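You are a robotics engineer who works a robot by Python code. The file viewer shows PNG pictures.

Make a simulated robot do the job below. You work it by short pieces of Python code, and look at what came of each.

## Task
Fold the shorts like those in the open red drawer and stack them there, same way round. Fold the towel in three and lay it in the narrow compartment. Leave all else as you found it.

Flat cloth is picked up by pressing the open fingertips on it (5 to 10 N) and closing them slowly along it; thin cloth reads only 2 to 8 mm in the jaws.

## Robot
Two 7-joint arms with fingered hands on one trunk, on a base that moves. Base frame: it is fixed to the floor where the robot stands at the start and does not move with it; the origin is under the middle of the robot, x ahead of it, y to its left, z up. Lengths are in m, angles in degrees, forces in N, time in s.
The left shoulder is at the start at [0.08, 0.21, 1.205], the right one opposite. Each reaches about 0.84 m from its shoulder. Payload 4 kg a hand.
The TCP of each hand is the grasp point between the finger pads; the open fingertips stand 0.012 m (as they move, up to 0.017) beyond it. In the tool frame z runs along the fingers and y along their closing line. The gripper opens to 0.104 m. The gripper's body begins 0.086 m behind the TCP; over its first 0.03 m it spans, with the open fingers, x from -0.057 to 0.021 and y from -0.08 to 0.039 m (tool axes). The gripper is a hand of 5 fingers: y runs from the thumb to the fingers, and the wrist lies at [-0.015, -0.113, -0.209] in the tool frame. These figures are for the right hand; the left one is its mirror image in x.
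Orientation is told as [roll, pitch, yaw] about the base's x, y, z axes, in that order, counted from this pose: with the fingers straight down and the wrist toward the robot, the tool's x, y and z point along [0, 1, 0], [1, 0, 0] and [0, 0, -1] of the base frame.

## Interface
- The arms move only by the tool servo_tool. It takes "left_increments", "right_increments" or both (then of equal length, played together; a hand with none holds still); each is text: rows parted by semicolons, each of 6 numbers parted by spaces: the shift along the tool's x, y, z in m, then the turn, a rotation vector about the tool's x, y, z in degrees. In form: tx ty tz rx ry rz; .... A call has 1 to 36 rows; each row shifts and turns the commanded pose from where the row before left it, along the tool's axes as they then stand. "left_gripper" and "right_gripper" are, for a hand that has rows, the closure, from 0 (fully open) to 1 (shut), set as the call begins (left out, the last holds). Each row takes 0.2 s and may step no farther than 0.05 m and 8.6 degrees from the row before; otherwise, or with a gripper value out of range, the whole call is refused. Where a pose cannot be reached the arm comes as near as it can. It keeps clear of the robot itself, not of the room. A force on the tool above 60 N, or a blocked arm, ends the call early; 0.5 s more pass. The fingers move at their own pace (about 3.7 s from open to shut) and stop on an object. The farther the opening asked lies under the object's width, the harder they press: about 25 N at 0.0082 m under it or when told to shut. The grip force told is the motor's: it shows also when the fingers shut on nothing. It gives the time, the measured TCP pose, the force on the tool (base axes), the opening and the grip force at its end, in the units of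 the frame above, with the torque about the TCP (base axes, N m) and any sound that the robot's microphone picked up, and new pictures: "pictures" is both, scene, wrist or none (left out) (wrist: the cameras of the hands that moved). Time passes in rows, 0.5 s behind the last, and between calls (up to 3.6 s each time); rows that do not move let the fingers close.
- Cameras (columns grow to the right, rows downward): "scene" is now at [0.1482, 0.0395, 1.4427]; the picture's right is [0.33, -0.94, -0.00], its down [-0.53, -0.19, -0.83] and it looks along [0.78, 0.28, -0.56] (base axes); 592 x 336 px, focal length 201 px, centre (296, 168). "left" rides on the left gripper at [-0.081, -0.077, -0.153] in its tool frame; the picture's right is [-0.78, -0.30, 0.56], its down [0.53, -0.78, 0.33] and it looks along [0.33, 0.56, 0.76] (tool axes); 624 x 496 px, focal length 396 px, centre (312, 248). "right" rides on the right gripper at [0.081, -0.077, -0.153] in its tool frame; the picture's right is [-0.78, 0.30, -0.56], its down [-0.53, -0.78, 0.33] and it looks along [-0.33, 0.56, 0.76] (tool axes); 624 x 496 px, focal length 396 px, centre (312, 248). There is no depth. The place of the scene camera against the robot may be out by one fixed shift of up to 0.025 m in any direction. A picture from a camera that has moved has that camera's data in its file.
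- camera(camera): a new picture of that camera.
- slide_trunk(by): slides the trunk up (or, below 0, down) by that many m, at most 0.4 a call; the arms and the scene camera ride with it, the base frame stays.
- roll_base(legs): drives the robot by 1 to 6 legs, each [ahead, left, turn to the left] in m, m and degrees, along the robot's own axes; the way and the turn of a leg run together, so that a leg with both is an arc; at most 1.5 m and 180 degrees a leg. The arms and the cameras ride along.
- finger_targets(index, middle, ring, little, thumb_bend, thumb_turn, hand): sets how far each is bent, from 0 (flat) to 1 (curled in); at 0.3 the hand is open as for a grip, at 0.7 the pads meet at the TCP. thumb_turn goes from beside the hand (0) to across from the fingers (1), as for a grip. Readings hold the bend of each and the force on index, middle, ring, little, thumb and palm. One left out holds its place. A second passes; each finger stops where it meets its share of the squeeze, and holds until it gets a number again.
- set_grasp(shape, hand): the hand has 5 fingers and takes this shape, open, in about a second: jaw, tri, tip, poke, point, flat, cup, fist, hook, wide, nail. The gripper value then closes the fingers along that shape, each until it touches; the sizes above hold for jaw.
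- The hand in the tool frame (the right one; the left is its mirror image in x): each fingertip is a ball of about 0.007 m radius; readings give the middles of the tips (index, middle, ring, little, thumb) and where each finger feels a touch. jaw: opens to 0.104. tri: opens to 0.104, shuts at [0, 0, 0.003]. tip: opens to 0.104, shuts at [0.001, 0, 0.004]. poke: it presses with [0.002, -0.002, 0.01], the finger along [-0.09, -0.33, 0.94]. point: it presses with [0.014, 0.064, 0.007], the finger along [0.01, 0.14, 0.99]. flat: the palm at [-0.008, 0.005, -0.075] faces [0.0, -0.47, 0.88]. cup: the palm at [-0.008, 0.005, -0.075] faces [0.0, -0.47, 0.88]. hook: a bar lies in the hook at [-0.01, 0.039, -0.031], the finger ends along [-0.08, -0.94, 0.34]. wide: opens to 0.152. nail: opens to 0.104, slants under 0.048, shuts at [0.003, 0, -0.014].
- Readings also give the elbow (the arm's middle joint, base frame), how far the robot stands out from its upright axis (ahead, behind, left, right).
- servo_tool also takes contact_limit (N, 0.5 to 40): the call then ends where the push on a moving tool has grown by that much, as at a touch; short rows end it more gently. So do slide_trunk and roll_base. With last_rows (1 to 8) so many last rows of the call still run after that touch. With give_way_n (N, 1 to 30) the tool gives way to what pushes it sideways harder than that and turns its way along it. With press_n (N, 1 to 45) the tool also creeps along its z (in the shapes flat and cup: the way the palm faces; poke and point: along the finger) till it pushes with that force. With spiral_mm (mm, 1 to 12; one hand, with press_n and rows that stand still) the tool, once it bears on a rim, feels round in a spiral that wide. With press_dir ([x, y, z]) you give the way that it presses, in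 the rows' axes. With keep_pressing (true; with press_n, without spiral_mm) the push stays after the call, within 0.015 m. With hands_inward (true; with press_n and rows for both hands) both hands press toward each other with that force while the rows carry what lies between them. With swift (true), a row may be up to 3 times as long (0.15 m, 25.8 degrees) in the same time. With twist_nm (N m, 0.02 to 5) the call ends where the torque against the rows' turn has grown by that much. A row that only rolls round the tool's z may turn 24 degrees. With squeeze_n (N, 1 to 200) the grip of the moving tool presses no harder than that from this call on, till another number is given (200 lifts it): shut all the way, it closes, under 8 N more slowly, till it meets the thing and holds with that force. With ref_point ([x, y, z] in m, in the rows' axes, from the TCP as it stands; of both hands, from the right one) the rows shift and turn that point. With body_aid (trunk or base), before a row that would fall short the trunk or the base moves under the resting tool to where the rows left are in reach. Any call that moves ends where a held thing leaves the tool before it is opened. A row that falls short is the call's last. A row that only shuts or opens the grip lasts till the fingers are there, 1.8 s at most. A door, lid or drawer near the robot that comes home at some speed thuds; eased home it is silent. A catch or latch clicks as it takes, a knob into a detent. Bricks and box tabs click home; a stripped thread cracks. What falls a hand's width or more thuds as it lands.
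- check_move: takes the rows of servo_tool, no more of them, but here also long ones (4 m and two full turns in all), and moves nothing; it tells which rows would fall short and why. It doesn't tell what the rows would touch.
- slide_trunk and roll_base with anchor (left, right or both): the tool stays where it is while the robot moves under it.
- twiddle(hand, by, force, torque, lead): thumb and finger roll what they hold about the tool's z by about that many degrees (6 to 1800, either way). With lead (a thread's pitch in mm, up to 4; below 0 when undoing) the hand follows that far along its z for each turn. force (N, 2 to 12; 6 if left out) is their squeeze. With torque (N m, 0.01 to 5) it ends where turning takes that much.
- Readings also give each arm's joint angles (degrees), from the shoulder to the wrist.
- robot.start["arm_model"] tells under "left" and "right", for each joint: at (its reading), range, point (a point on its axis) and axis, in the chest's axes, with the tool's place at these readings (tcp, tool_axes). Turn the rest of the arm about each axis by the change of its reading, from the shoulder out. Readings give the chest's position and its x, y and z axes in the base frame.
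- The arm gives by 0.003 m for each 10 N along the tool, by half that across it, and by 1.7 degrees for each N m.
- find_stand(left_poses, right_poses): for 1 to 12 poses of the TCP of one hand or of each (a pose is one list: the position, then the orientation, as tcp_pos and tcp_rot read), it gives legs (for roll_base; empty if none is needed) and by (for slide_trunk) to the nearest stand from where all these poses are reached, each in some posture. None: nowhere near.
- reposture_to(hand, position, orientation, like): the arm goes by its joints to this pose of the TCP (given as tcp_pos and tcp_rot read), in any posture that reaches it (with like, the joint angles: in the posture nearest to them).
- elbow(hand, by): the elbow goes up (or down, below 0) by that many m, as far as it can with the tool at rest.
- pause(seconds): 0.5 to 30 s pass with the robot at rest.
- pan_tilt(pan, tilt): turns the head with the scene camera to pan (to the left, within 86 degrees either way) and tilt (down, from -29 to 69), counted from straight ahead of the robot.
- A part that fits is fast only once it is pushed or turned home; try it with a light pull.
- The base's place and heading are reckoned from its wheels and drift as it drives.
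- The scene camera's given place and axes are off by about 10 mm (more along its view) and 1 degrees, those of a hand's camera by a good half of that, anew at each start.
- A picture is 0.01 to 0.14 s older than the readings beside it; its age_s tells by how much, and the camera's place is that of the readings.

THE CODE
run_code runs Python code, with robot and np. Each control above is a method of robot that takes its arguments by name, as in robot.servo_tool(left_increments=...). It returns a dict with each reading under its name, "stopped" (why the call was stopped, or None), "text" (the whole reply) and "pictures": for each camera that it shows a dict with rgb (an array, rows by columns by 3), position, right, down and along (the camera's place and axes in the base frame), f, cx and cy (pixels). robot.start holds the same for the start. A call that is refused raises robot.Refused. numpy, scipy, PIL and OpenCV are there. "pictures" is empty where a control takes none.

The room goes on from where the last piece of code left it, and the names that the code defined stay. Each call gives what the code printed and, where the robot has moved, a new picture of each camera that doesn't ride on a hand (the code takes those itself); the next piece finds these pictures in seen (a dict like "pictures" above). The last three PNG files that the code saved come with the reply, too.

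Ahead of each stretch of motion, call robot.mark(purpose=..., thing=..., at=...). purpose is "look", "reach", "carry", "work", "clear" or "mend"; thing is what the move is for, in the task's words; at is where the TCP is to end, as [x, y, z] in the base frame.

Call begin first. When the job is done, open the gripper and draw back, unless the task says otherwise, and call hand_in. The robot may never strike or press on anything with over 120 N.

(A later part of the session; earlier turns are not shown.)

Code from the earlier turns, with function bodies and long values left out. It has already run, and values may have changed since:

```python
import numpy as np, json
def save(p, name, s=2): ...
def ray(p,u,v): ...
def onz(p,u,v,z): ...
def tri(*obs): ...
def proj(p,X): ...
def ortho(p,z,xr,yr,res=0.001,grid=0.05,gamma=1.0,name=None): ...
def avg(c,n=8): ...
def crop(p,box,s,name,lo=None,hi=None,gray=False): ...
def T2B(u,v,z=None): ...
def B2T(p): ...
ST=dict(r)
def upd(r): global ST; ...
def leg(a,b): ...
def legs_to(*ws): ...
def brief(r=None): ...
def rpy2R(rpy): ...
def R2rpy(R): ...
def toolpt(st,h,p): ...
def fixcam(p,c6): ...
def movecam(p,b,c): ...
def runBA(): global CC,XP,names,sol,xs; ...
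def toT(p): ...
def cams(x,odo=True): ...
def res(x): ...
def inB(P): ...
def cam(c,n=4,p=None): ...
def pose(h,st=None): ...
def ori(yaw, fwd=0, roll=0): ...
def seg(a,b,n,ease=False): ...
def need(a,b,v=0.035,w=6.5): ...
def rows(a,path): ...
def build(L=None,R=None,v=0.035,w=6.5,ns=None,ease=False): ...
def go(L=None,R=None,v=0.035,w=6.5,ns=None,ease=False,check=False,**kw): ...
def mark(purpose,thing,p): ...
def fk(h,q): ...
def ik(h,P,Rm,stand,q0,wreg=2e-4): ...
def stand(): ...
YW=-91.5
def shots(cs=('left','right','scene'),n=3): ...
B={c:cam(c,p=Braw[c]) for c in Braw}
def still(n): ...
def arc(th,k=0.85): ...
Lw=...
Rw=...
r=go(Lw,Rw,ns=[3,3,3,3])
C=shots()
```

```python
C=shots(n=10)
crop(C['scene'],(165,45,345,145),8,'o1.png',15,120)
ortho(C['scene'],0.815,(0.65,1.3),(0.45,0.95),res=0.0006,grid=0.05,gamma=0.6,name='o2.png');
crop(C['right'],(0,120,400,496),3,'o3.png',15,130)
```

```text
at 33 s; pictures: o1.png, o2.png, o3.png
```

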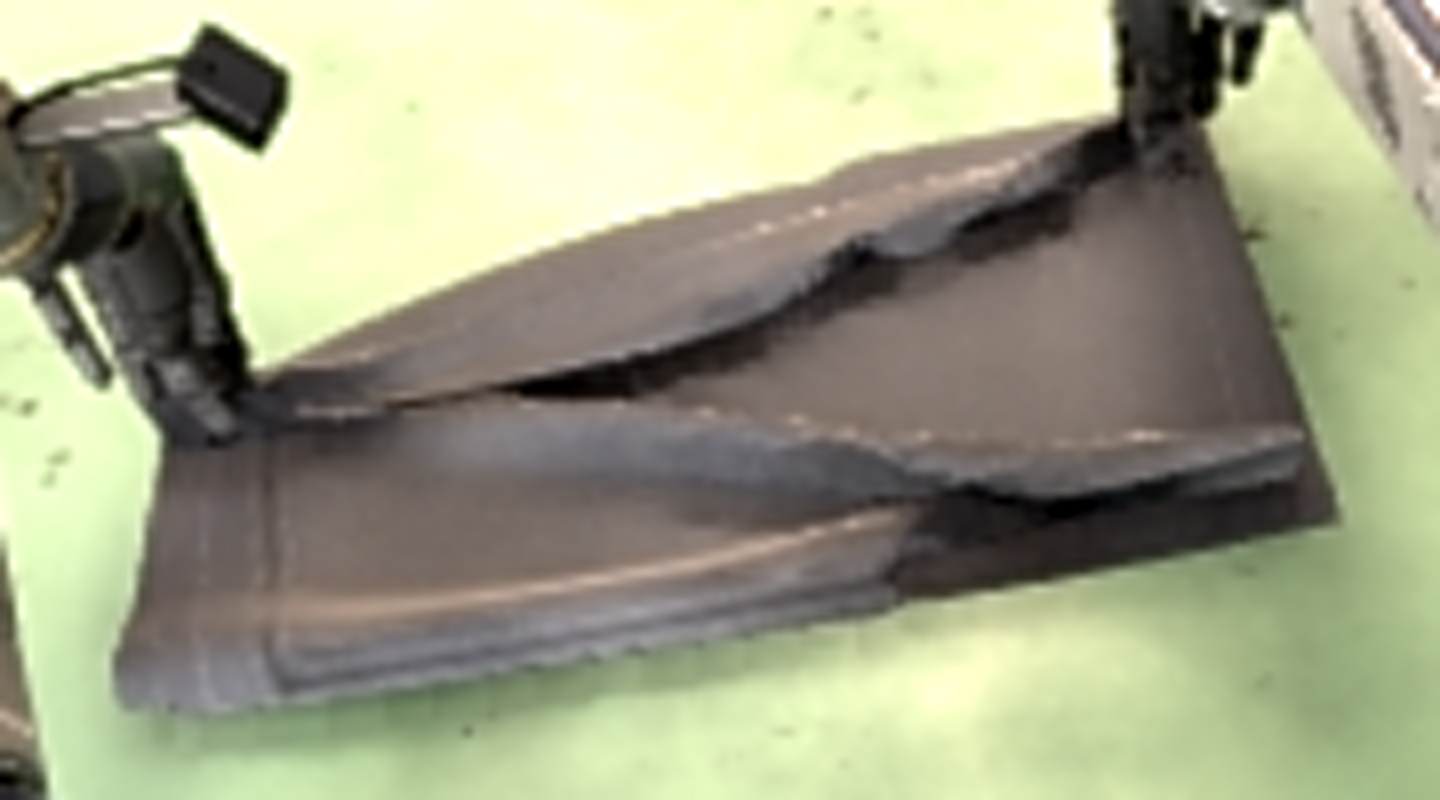

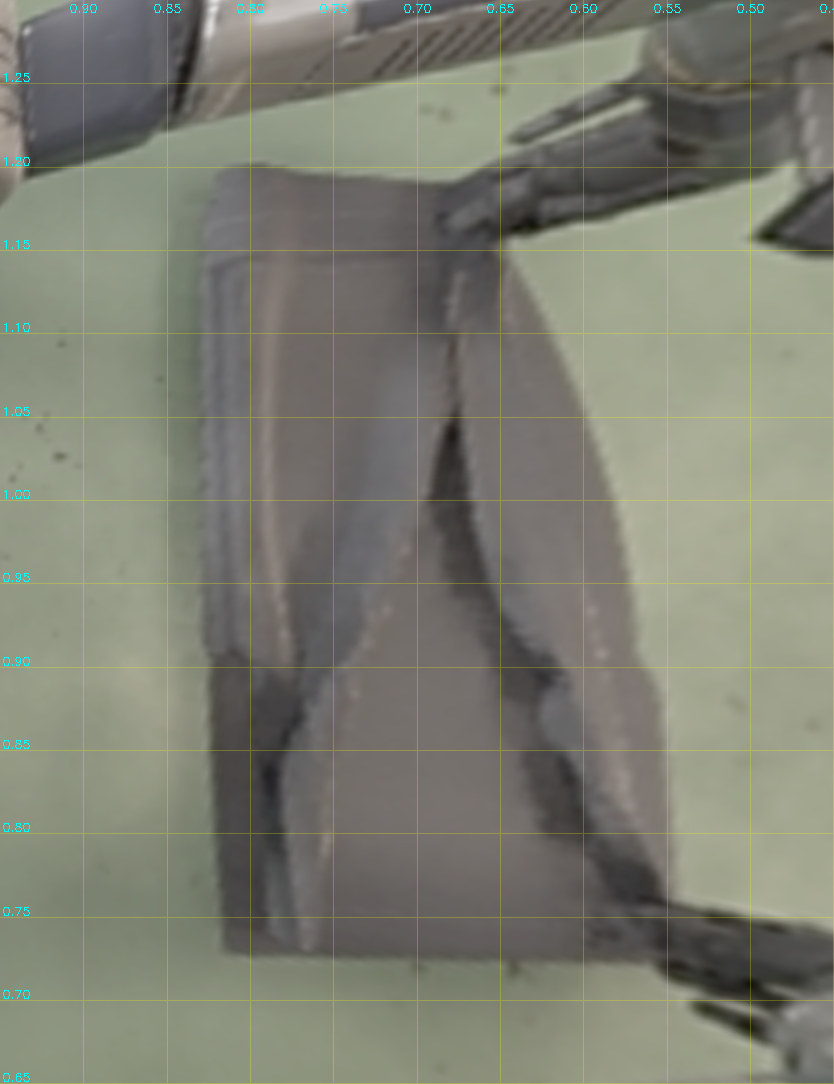

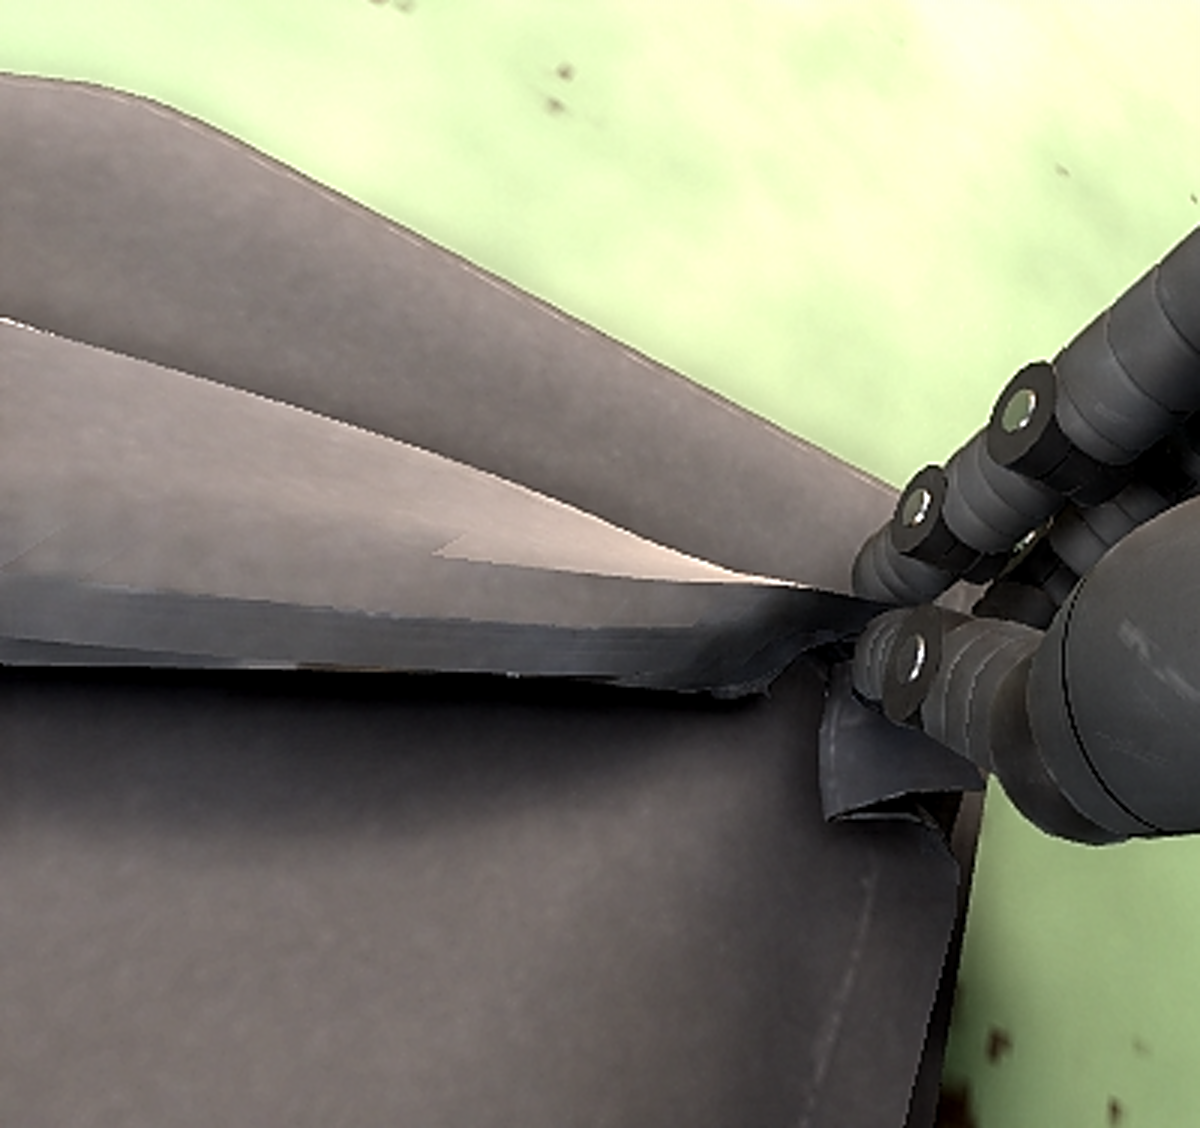

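```python
mark('clear','shorts',(0.753,0.566,0.84))
r=go([((1.164,0.671,0.840),ori(YW))],[((0.753,0.565,0.840),ori(YW,11))],ns=[10],left_gripper=0.4,right_gripper=0.4)
C=shots(n=6)
crop(C['scene'],(165,45,345,145),8,'o3.png',15,120)
```

```text
t 36.7 stopped None base [1.3963, 0.9269, -113.4] T [0.959 1.374] chest z 1.0993 out [0.88, 0.27, 0.29, 0.31]
  left T [1.1641 0.6719 0.8394] rot [0.1, 0.1, -113.1] F [-0.7, -0.3, -1.2] open 0.0612 gf 0.2 ff [0.0, 0.1, 0.0, 0.0, 0.0, 0.1] q [3.5, 54.8, 1.1, 59.3, 1.5, -77.2, -3.9] elb [1.17  1.054 0.91 ]
  right T [0.7531 0.5654 0.8401] rot [-0.1, -10.9, -113.3] F [0.0, 0.0, -0.4] open 0.0632 gf 0.1 ff [0.0, 0.0, 0.0, 0.1, 0.0, 0.0] q [4.4, 76.0, -42.5, 18.5, 32.3, -42.3, 11.6] elb [0.699 1.018 1.012]
at 37 s; pictures: scene, o1.png, o2.png, o3.png
```

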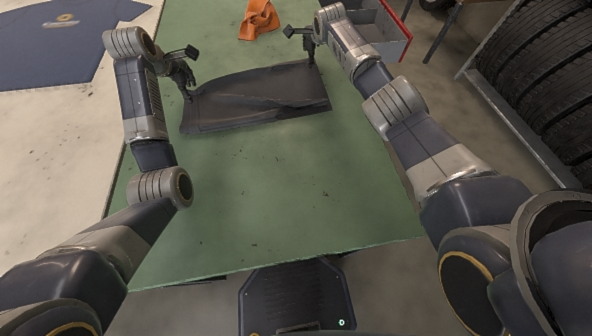

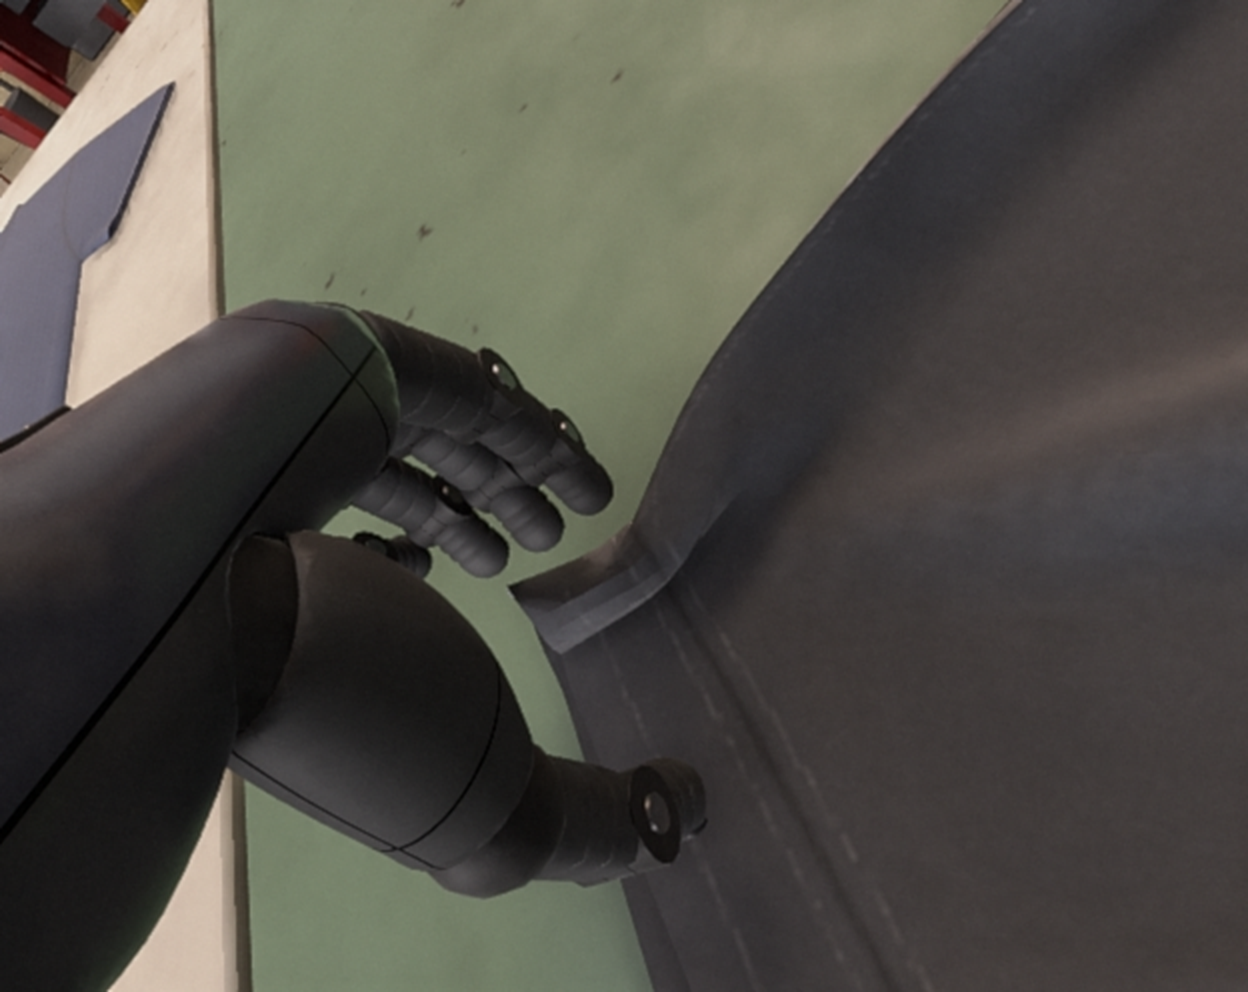

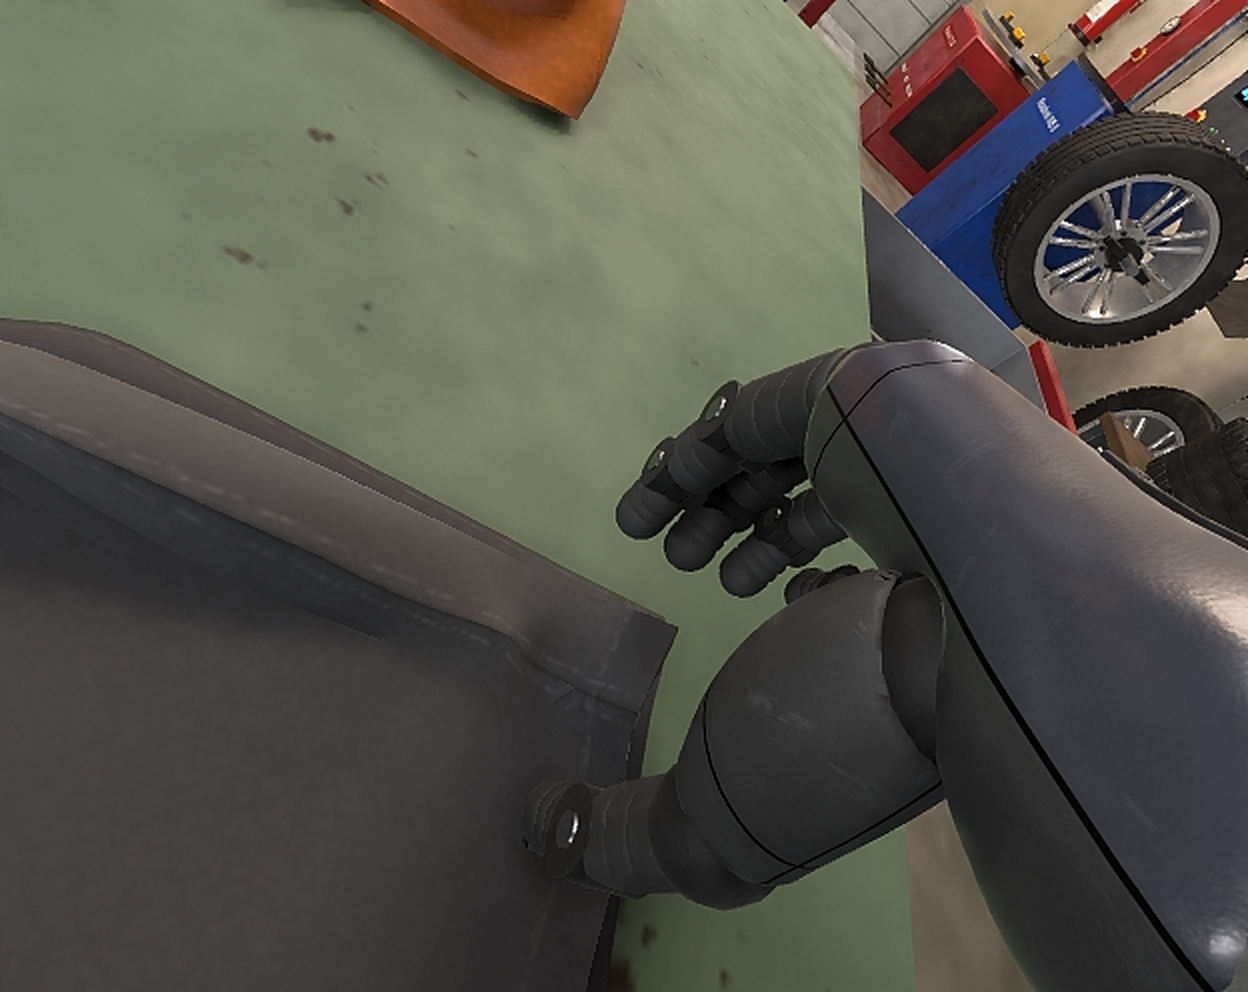

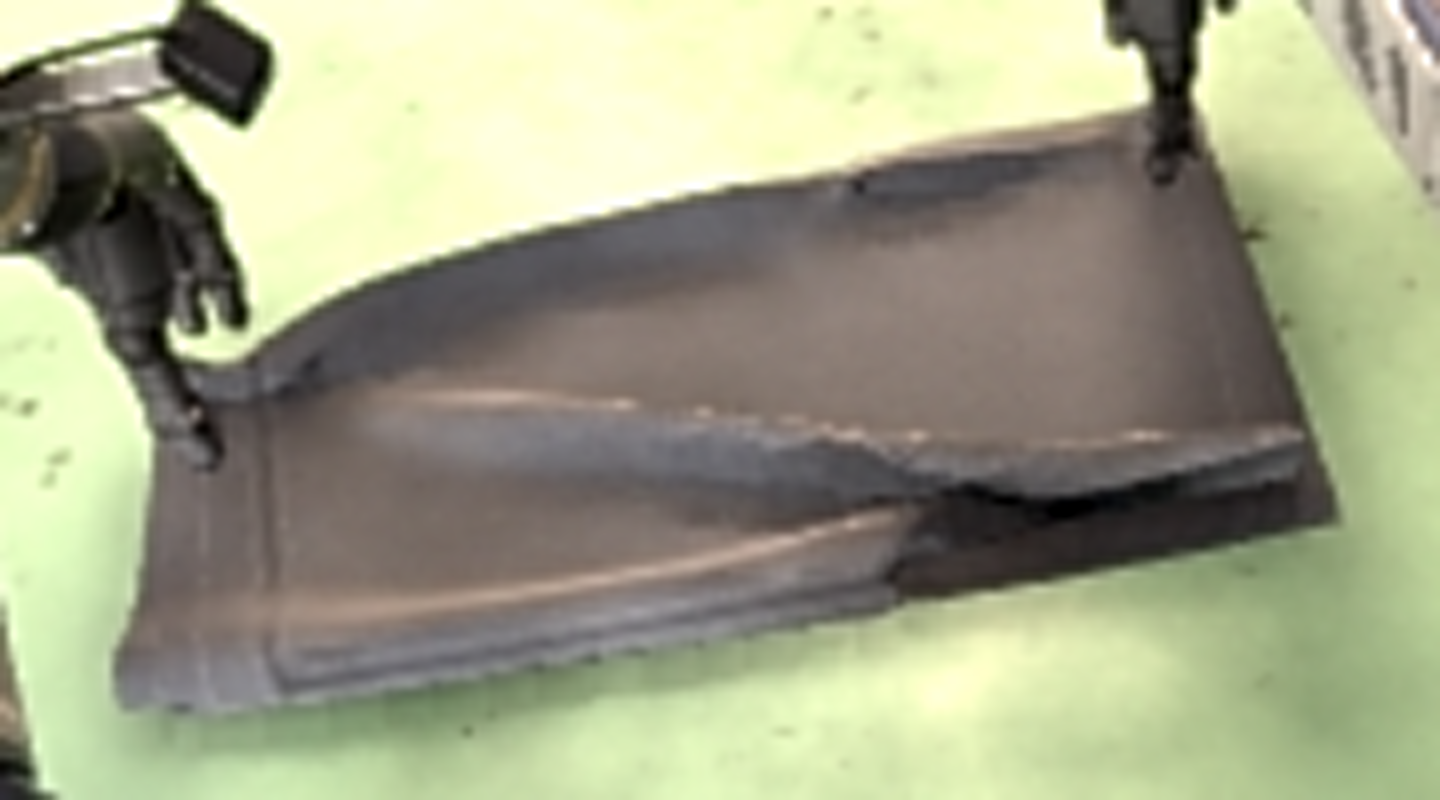

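```python
Lw=[((1.170,0.655,0.834),ori(YW,2)),((1.170,0.595,0.838),ori(YW,8)),((1.170,0.59,0.87),ori(YW,9)),((1.17,0.66,0.96),ori(YW,4))]
Rw=[((0.753,0.568,0.86),ori(YW,10)),((0.755,0.62,0.93),ori(YW,6)),((0.757,0.68,0.96),ori(YW,3)),((0.76,0.76,0.98),ori(YW,0))]
r=go(Lw,Rw,ns=[2,5,2,4],check=True)
if 'every row is in reach' in r['text']:
    mark('work','shorts',Lw[-1][0])
    r=go(Lw,Rw,ns=[2,5,2,4])
    C=shots(n=6)
    crop(C['scene'],(165,45,345,145),8,'o3.png',15,120)
```

```text
every row is in reach
left fingertips at the last pose, as now bent (base frame): [[1.31, 0.152, 0.959], [1.326, 0.146, 0.959], [1.342, 0.139, 0.963], [1.355, 0.131, 0.975], [1.346, 0.221, 0.955]]
right fingertips at the last pose, as now bent (base frame): [[0.975, 0.391, 0.976], [0.96, 0.398, 0.976], [0.944, 0.404, 0.98], [0.932, 0.411, 0.991], [1.0, 0.465, 0.977]]
t 40.2 stopped None base [1.3963, 0.9269, -113.4] T [0.959 1.374] chest z 1.0996 out [0.77, 0.27, 0.3, 0.42]
  left T [1.1703 0.6607 0.9608] rot [0.0, -4.2, -112.8] F [-0.6, 0.1, -1.5] open 0.0612 gf 0.1 ff [0.0, 0.0, 0.0, 0.0, 0.1, 0.0] q [4.2, 67.2, 1.2, 60.1, 1.7, -86.1, -3.8] elb [1.175 1.018 0.965]
  right T [0.7588 0.7608 0.9799] rot [0.4, -0.2, -112.9] F [0.5, -0.6, 0.4] open 0.0632 gf 0.0 ff [0.0, 0.1, 0.0, 0.0, 0.0, 0.1] q [25.3, 72.4, -44.2, 80.5, 37.7, -96.2, 27.5] elb [0.603 1.059 0.995]
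at 40 s; pictures: scene, o1.png, o2.png, o3.png
```

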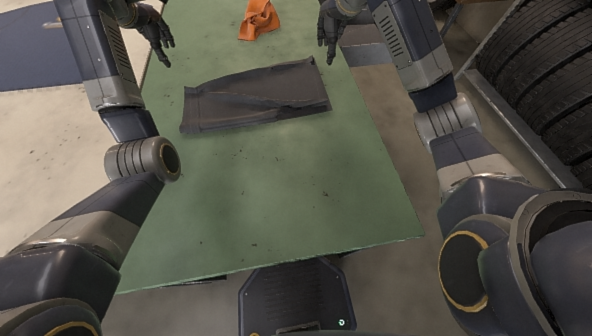

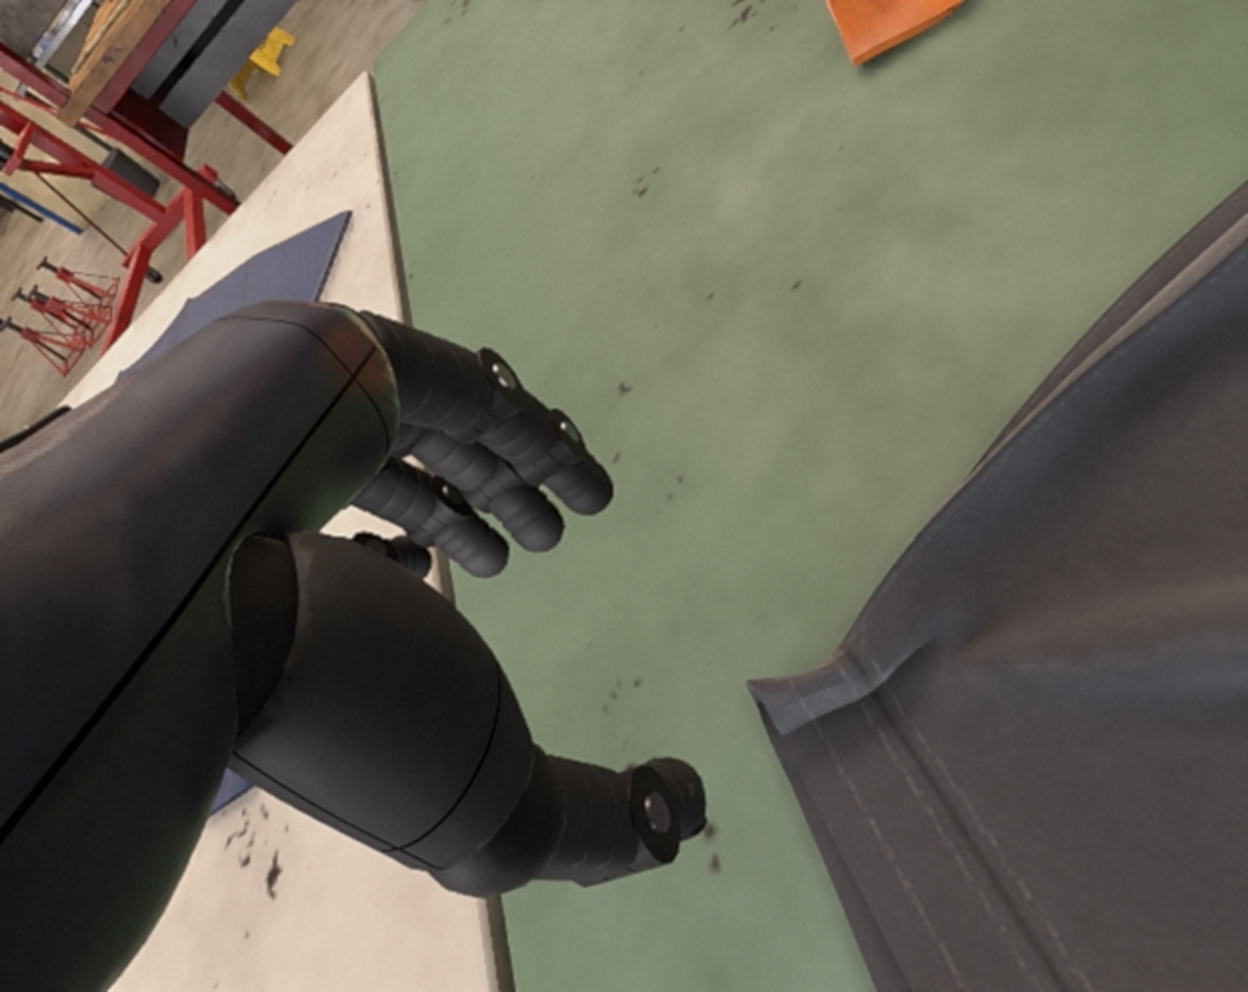

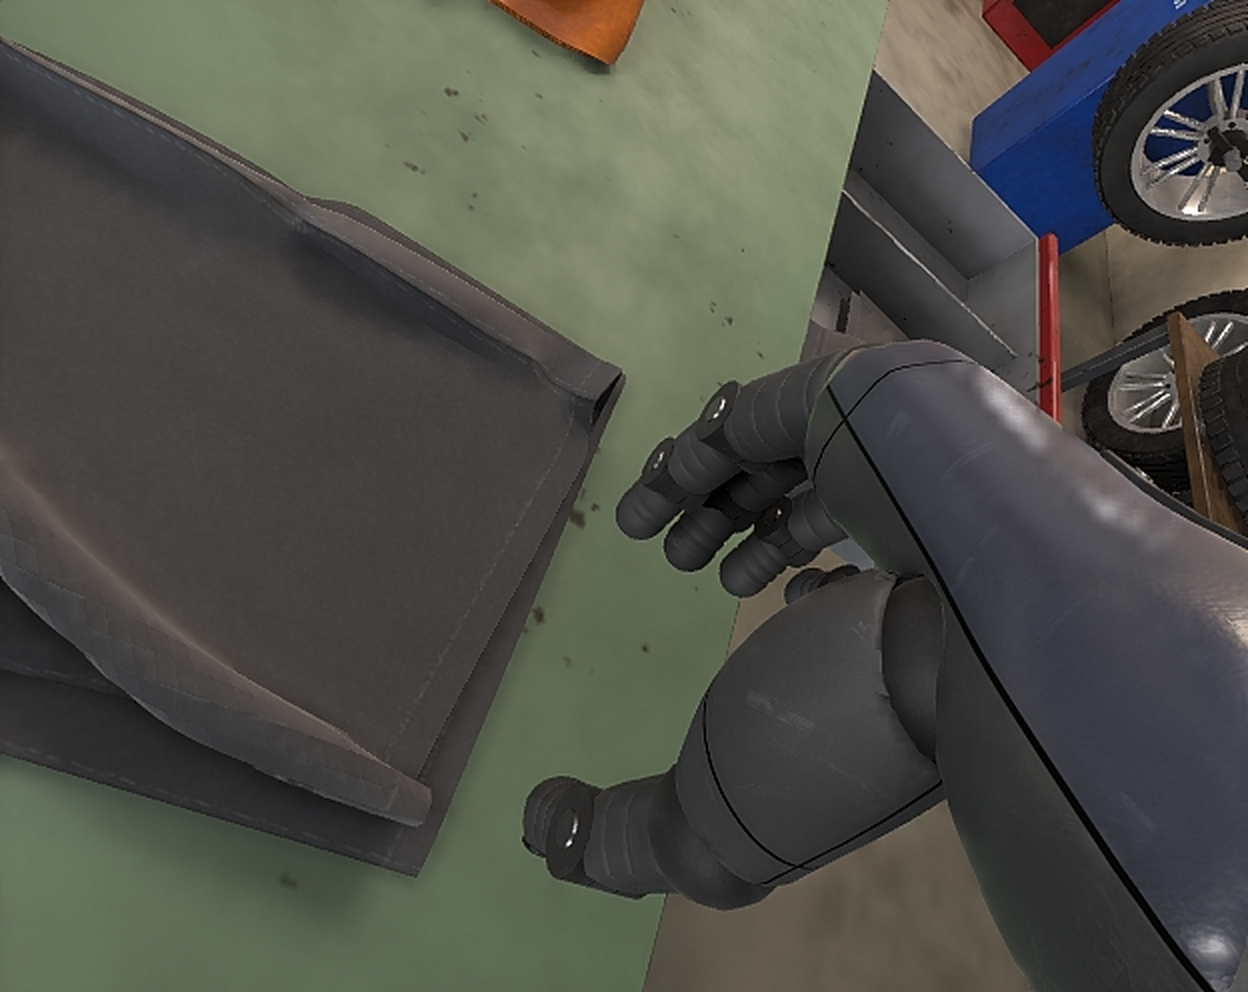

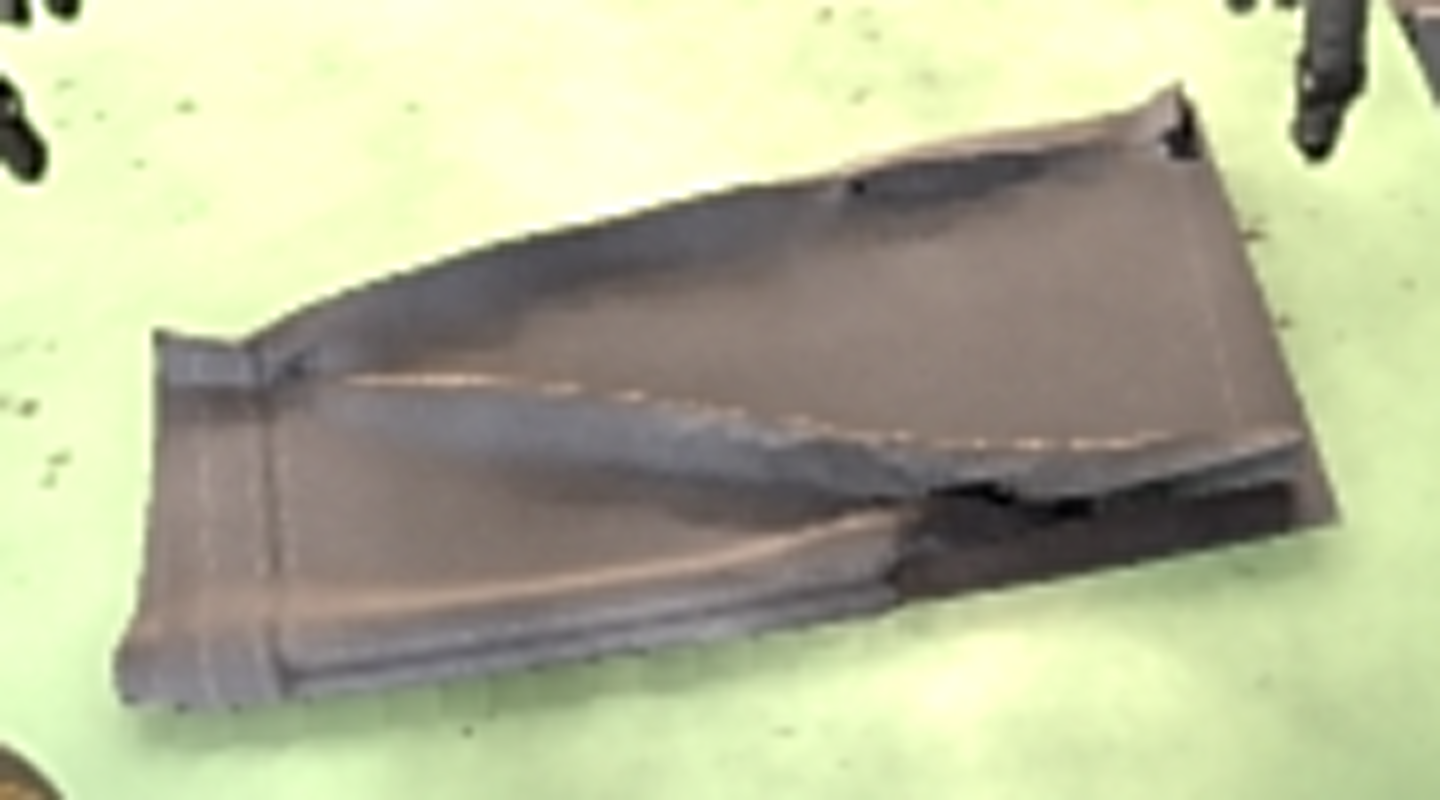

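```python
C_side=C
lg=legs_to((0.72,1.66,-75),(0.18,1.28,-25),(0.34,0.70,-1.3)); print(lg)
mark('reach','shorts',(0.96,0.52,0.98))
r=upd(robot.roll_base(legs=lg)); brief()
C=shots(n=6)
ortho(C['scene'],0.812,(0.55,1.3),(0.0,1.0),res=0.0008,grid=0.05,gamma=0.6,name='o1.png');
```

```text
[[-0.3124, -0.206, 16.9], [-0.0578, -0.6793, 50.0], [0.2898, -0.5322, 23.7]]
t 49.4 stopped None base [0.5322, 0.5275, -24.9] T [0.302 0.686] chest z 1.0996 out [0.77, 0.27, 0.3, 0.42]
  left T [1.0226 0.882  0.9603] rot [-0.1, -4.0, -24.0] F [-1.0, 0.1, -0.8] open 0.0612 gf 0.0 ff [0.0, 0.1, 0.1, 0.1, 0.0, 0.0] q [4.2, 67.4, 1.3, 59.8, 1.8, -86.1, -3.8] elb [0.665 0.894 0.966]
  right T [0.9133 0.4729 0.98  ] rot [0.3, 0.1, -24.1] F [-0.9, -0.7, 1.1] open 0.0632 gf 0.0 ff [0.0, 0.0, 0.0, 0.1, 0.0, 0.0] q [25.1, 72.6, -44.2, 80.1, 37.8, -96.3, 27.4] elb [0.613 0.324 0.996]
at 49 s; pictures: scene, o2.png, o3.png, o1.png
```

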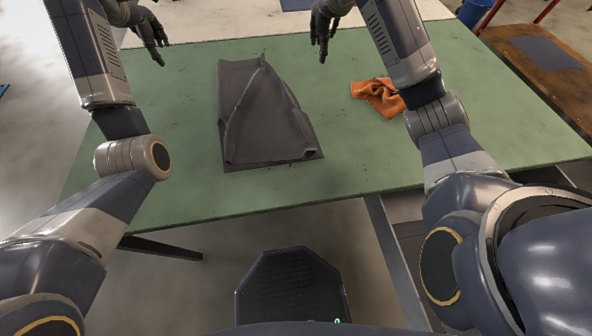

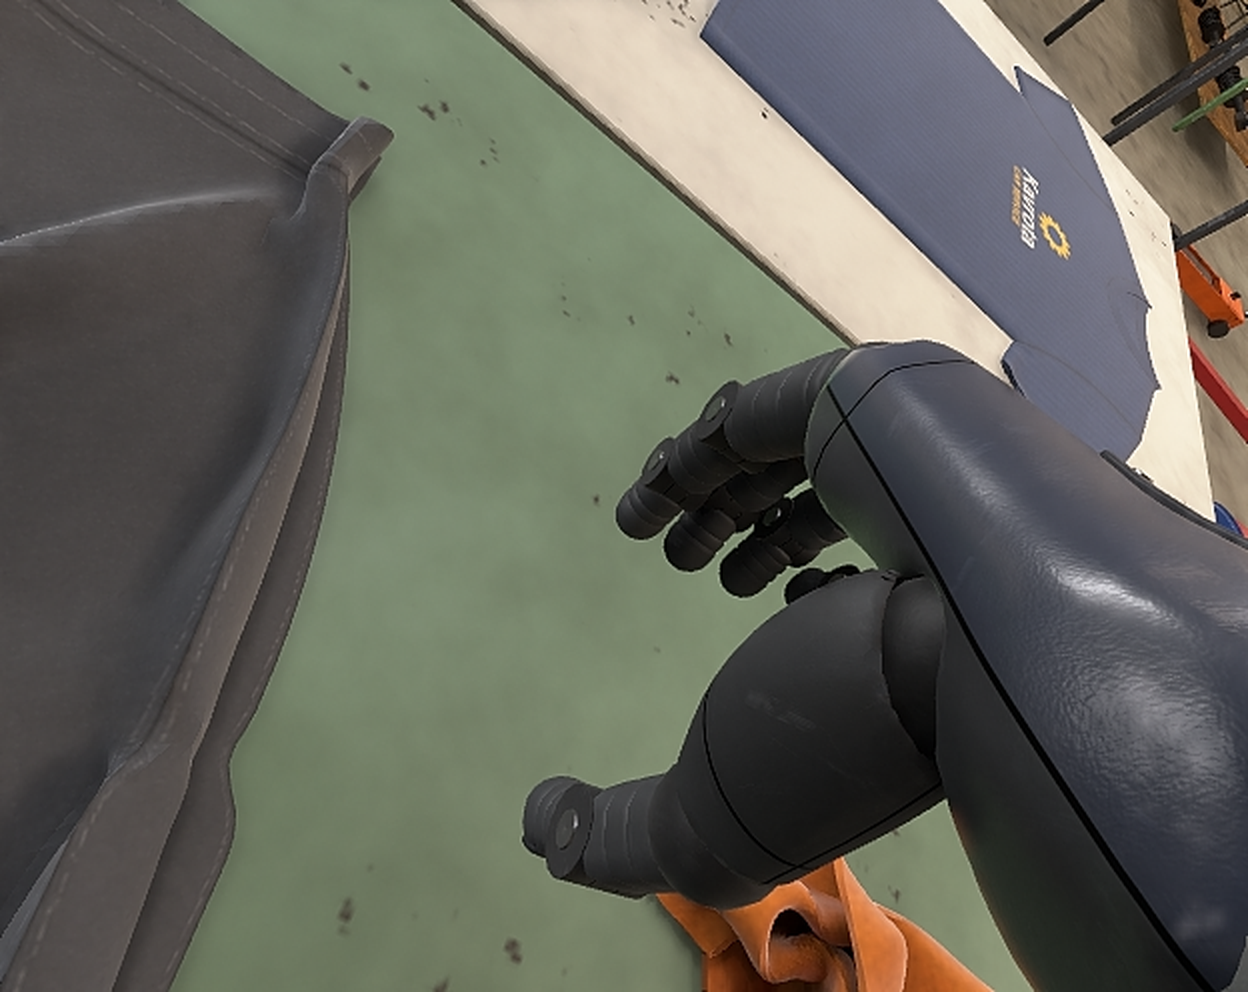

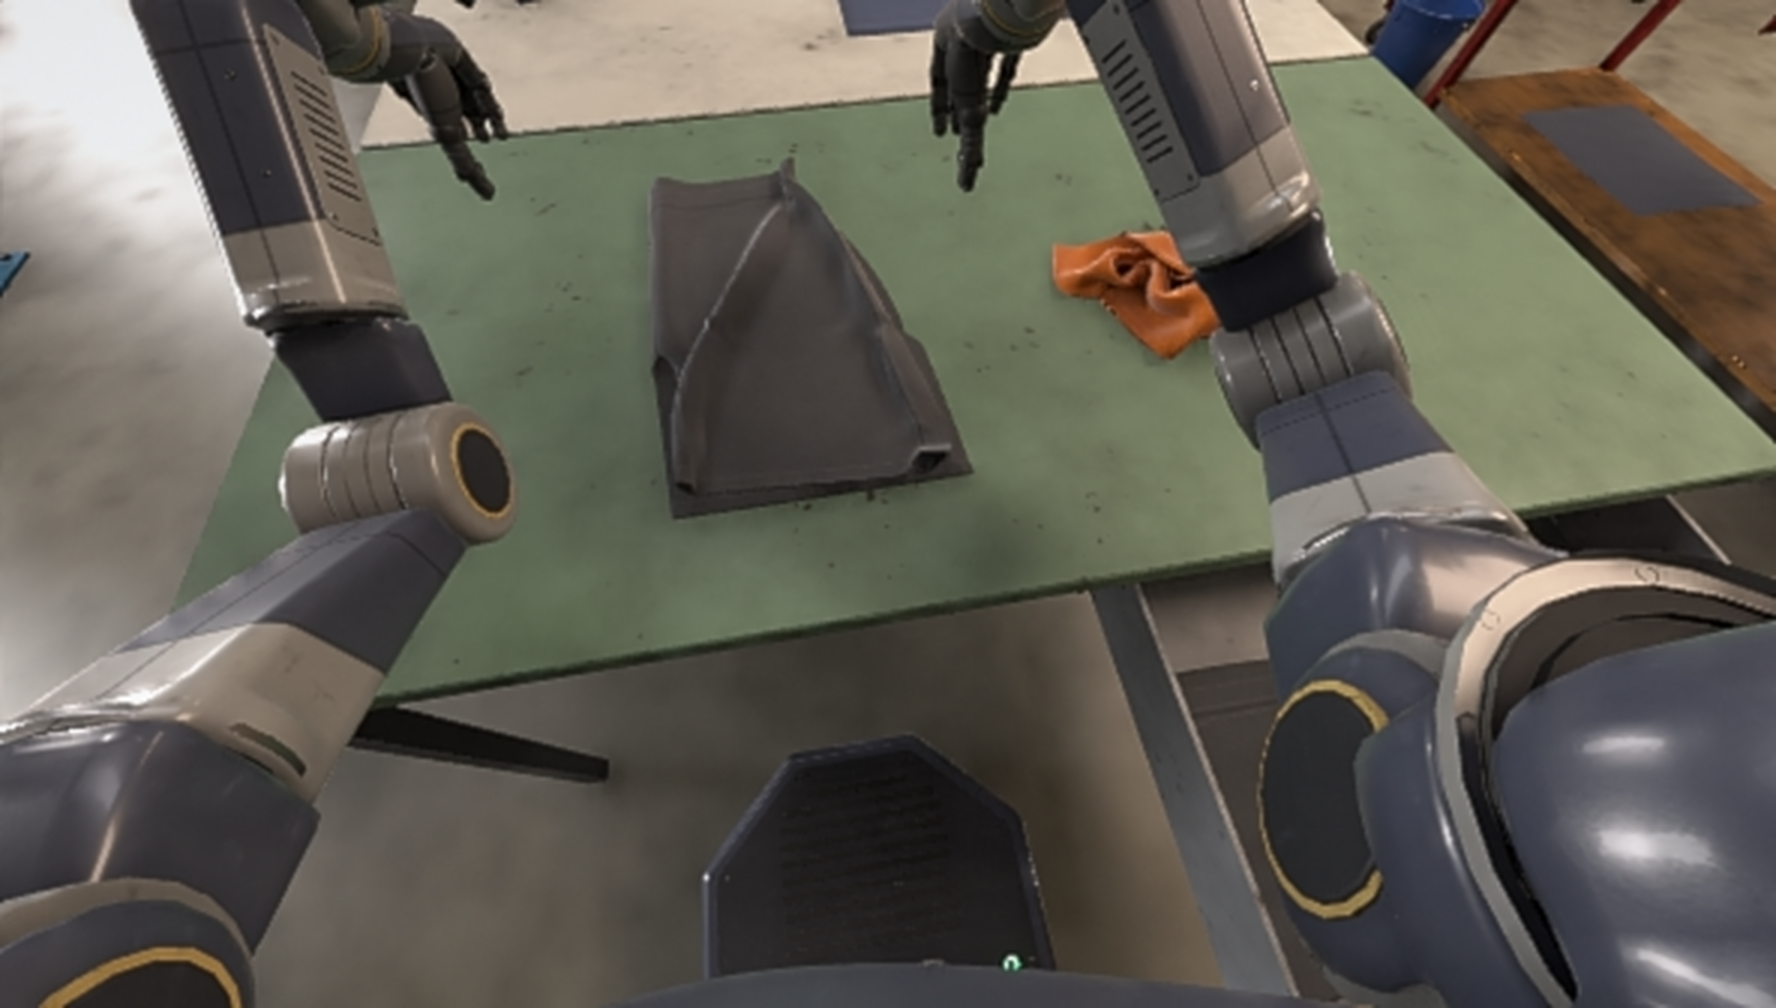

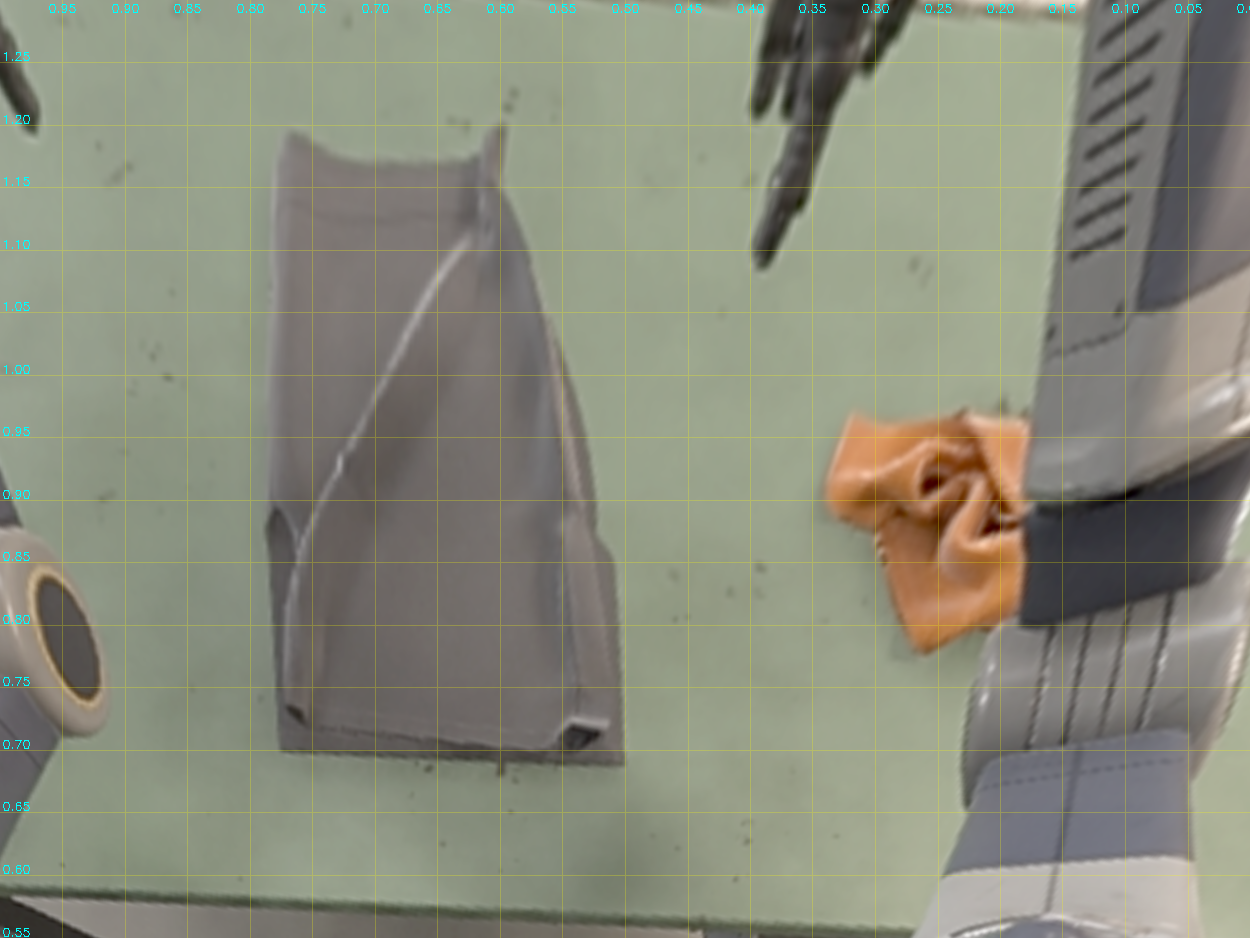

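```python
C_front=C
Y0=-2.5
def oL(y0=Y0,f=0): return ori(y0-10,f,-6)
def oR(y0=Y0,f=0): return ori(y0+10,f,6)
PL=np.array([0.906,0.747,0.865]); PR=np.array([0.898,0.570,0.865])
print('camL',PL+oL()@np.array([-0.081,-0.077,-0.153]),'camR',PR+oR()@np.array([0.081,-0.077,-0.153]))
r=go([(PL,oL())],[(PR,oR())],ns=[8],check=True)
for h,P,Rm in (('left',PL,oL()),('right',PR,oR())):
    for z in (1.10,1.17):
        s=stand(); q,e,er,el=ik(h,P-[0,0,0.05],Rm,(s[0],s[1],s[2],z),np.array(ST[h+'_joint angles'])); print(h,z,q.round(0),round(e,4),el.round(3))
```

```text
camL [0.81685113 0.70063284 1.02562866] camR [0.81323153 0.62396055 1.02562866]
every row is in reach
left fingertips at the last pose, as now bent (base frame): [[1.146, 0.336, 0.862], [1.154, 0.351, 0.86], [1.165, 0.365, 0.862], [1.176, 0.376, 0.872], [1.084, 0.385, 0.862]]
right fingertips at the last pose, as now bent (base frame): [[1.083, 0.198, 0.861], [1.079, 0.182, 0.86], [1.076, 0.165, 0.862], [1.07, 0.151, 0.871], [1.007, 0.211, 0.862]]
left 1.1 [ -7.  38.  -2.  82.   6. -83.   3.] 0.0 [0.56  0.861 0.853]
left 1.17 [ -7.  32.  -2.  77.   6. -72.   2.] 0.0 [0.532 0.867 0.906]
right 1.1 [ 22.  51. -53.  80.  31. -74.  26.] 0.0 [0.564 0.361 0.903]
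right 1.17 [ 23.  44. -56.  75.  27. -65.  24.] 0.0 [0.541 0.368 0.948]
at 49 s; pictures: scene
```

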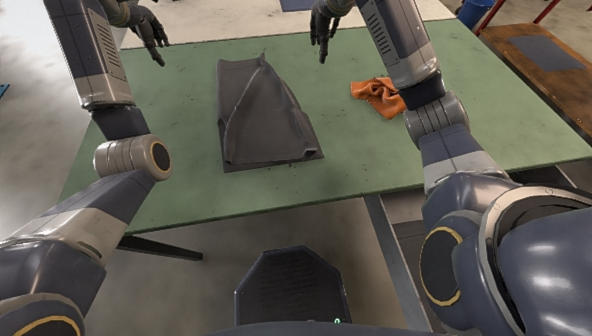

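```python
mark('reach','shorts',PR)
r=upd(robot.slide_trunk(by=0.06))
r=go([(PL,oL())],[(PR,oR())],ns=[9],ease=True,left_gripper=0.28,right_gripper=0.28)
C=shots(n=4)
```

```text
t 53.0 stopped None base [0.5322, 0.5275, -24.9] T [0.302 0.686] chest z 1.1595 out [0.68, 0.27, 0.28, 0.38]
  left T [0.9055 0.7464 0.8655] rot [-6.0, -0.1, -34.0] F [0.3, 1.7, -1.3] open 0.0728 gf 0.0 ff [0.0, 0.0, 0.0, 0.0, 0.1, 0.0] q [-7.9, 36.4, -0.7, 83.5, 5.6, -82.6, 2.6] elb [0.555 0.859 0.906]
  right T [0.8981 0.5699 0.8658] rot [5.8, -0.2, -13.9] F [0.4, -1.1, 0.5] open 0.0751 gf 0.1 ff [0.1, 0.0, 0.0, 0.1, 0.1, 0.0] q [22.6, 49.0, -53.5, 82.0, 29.5, -74.5, 26.2] elb [0.561 0.361 0.954]
at 53 s; pictures: scene, o1.png, o2.png, o3.png
```

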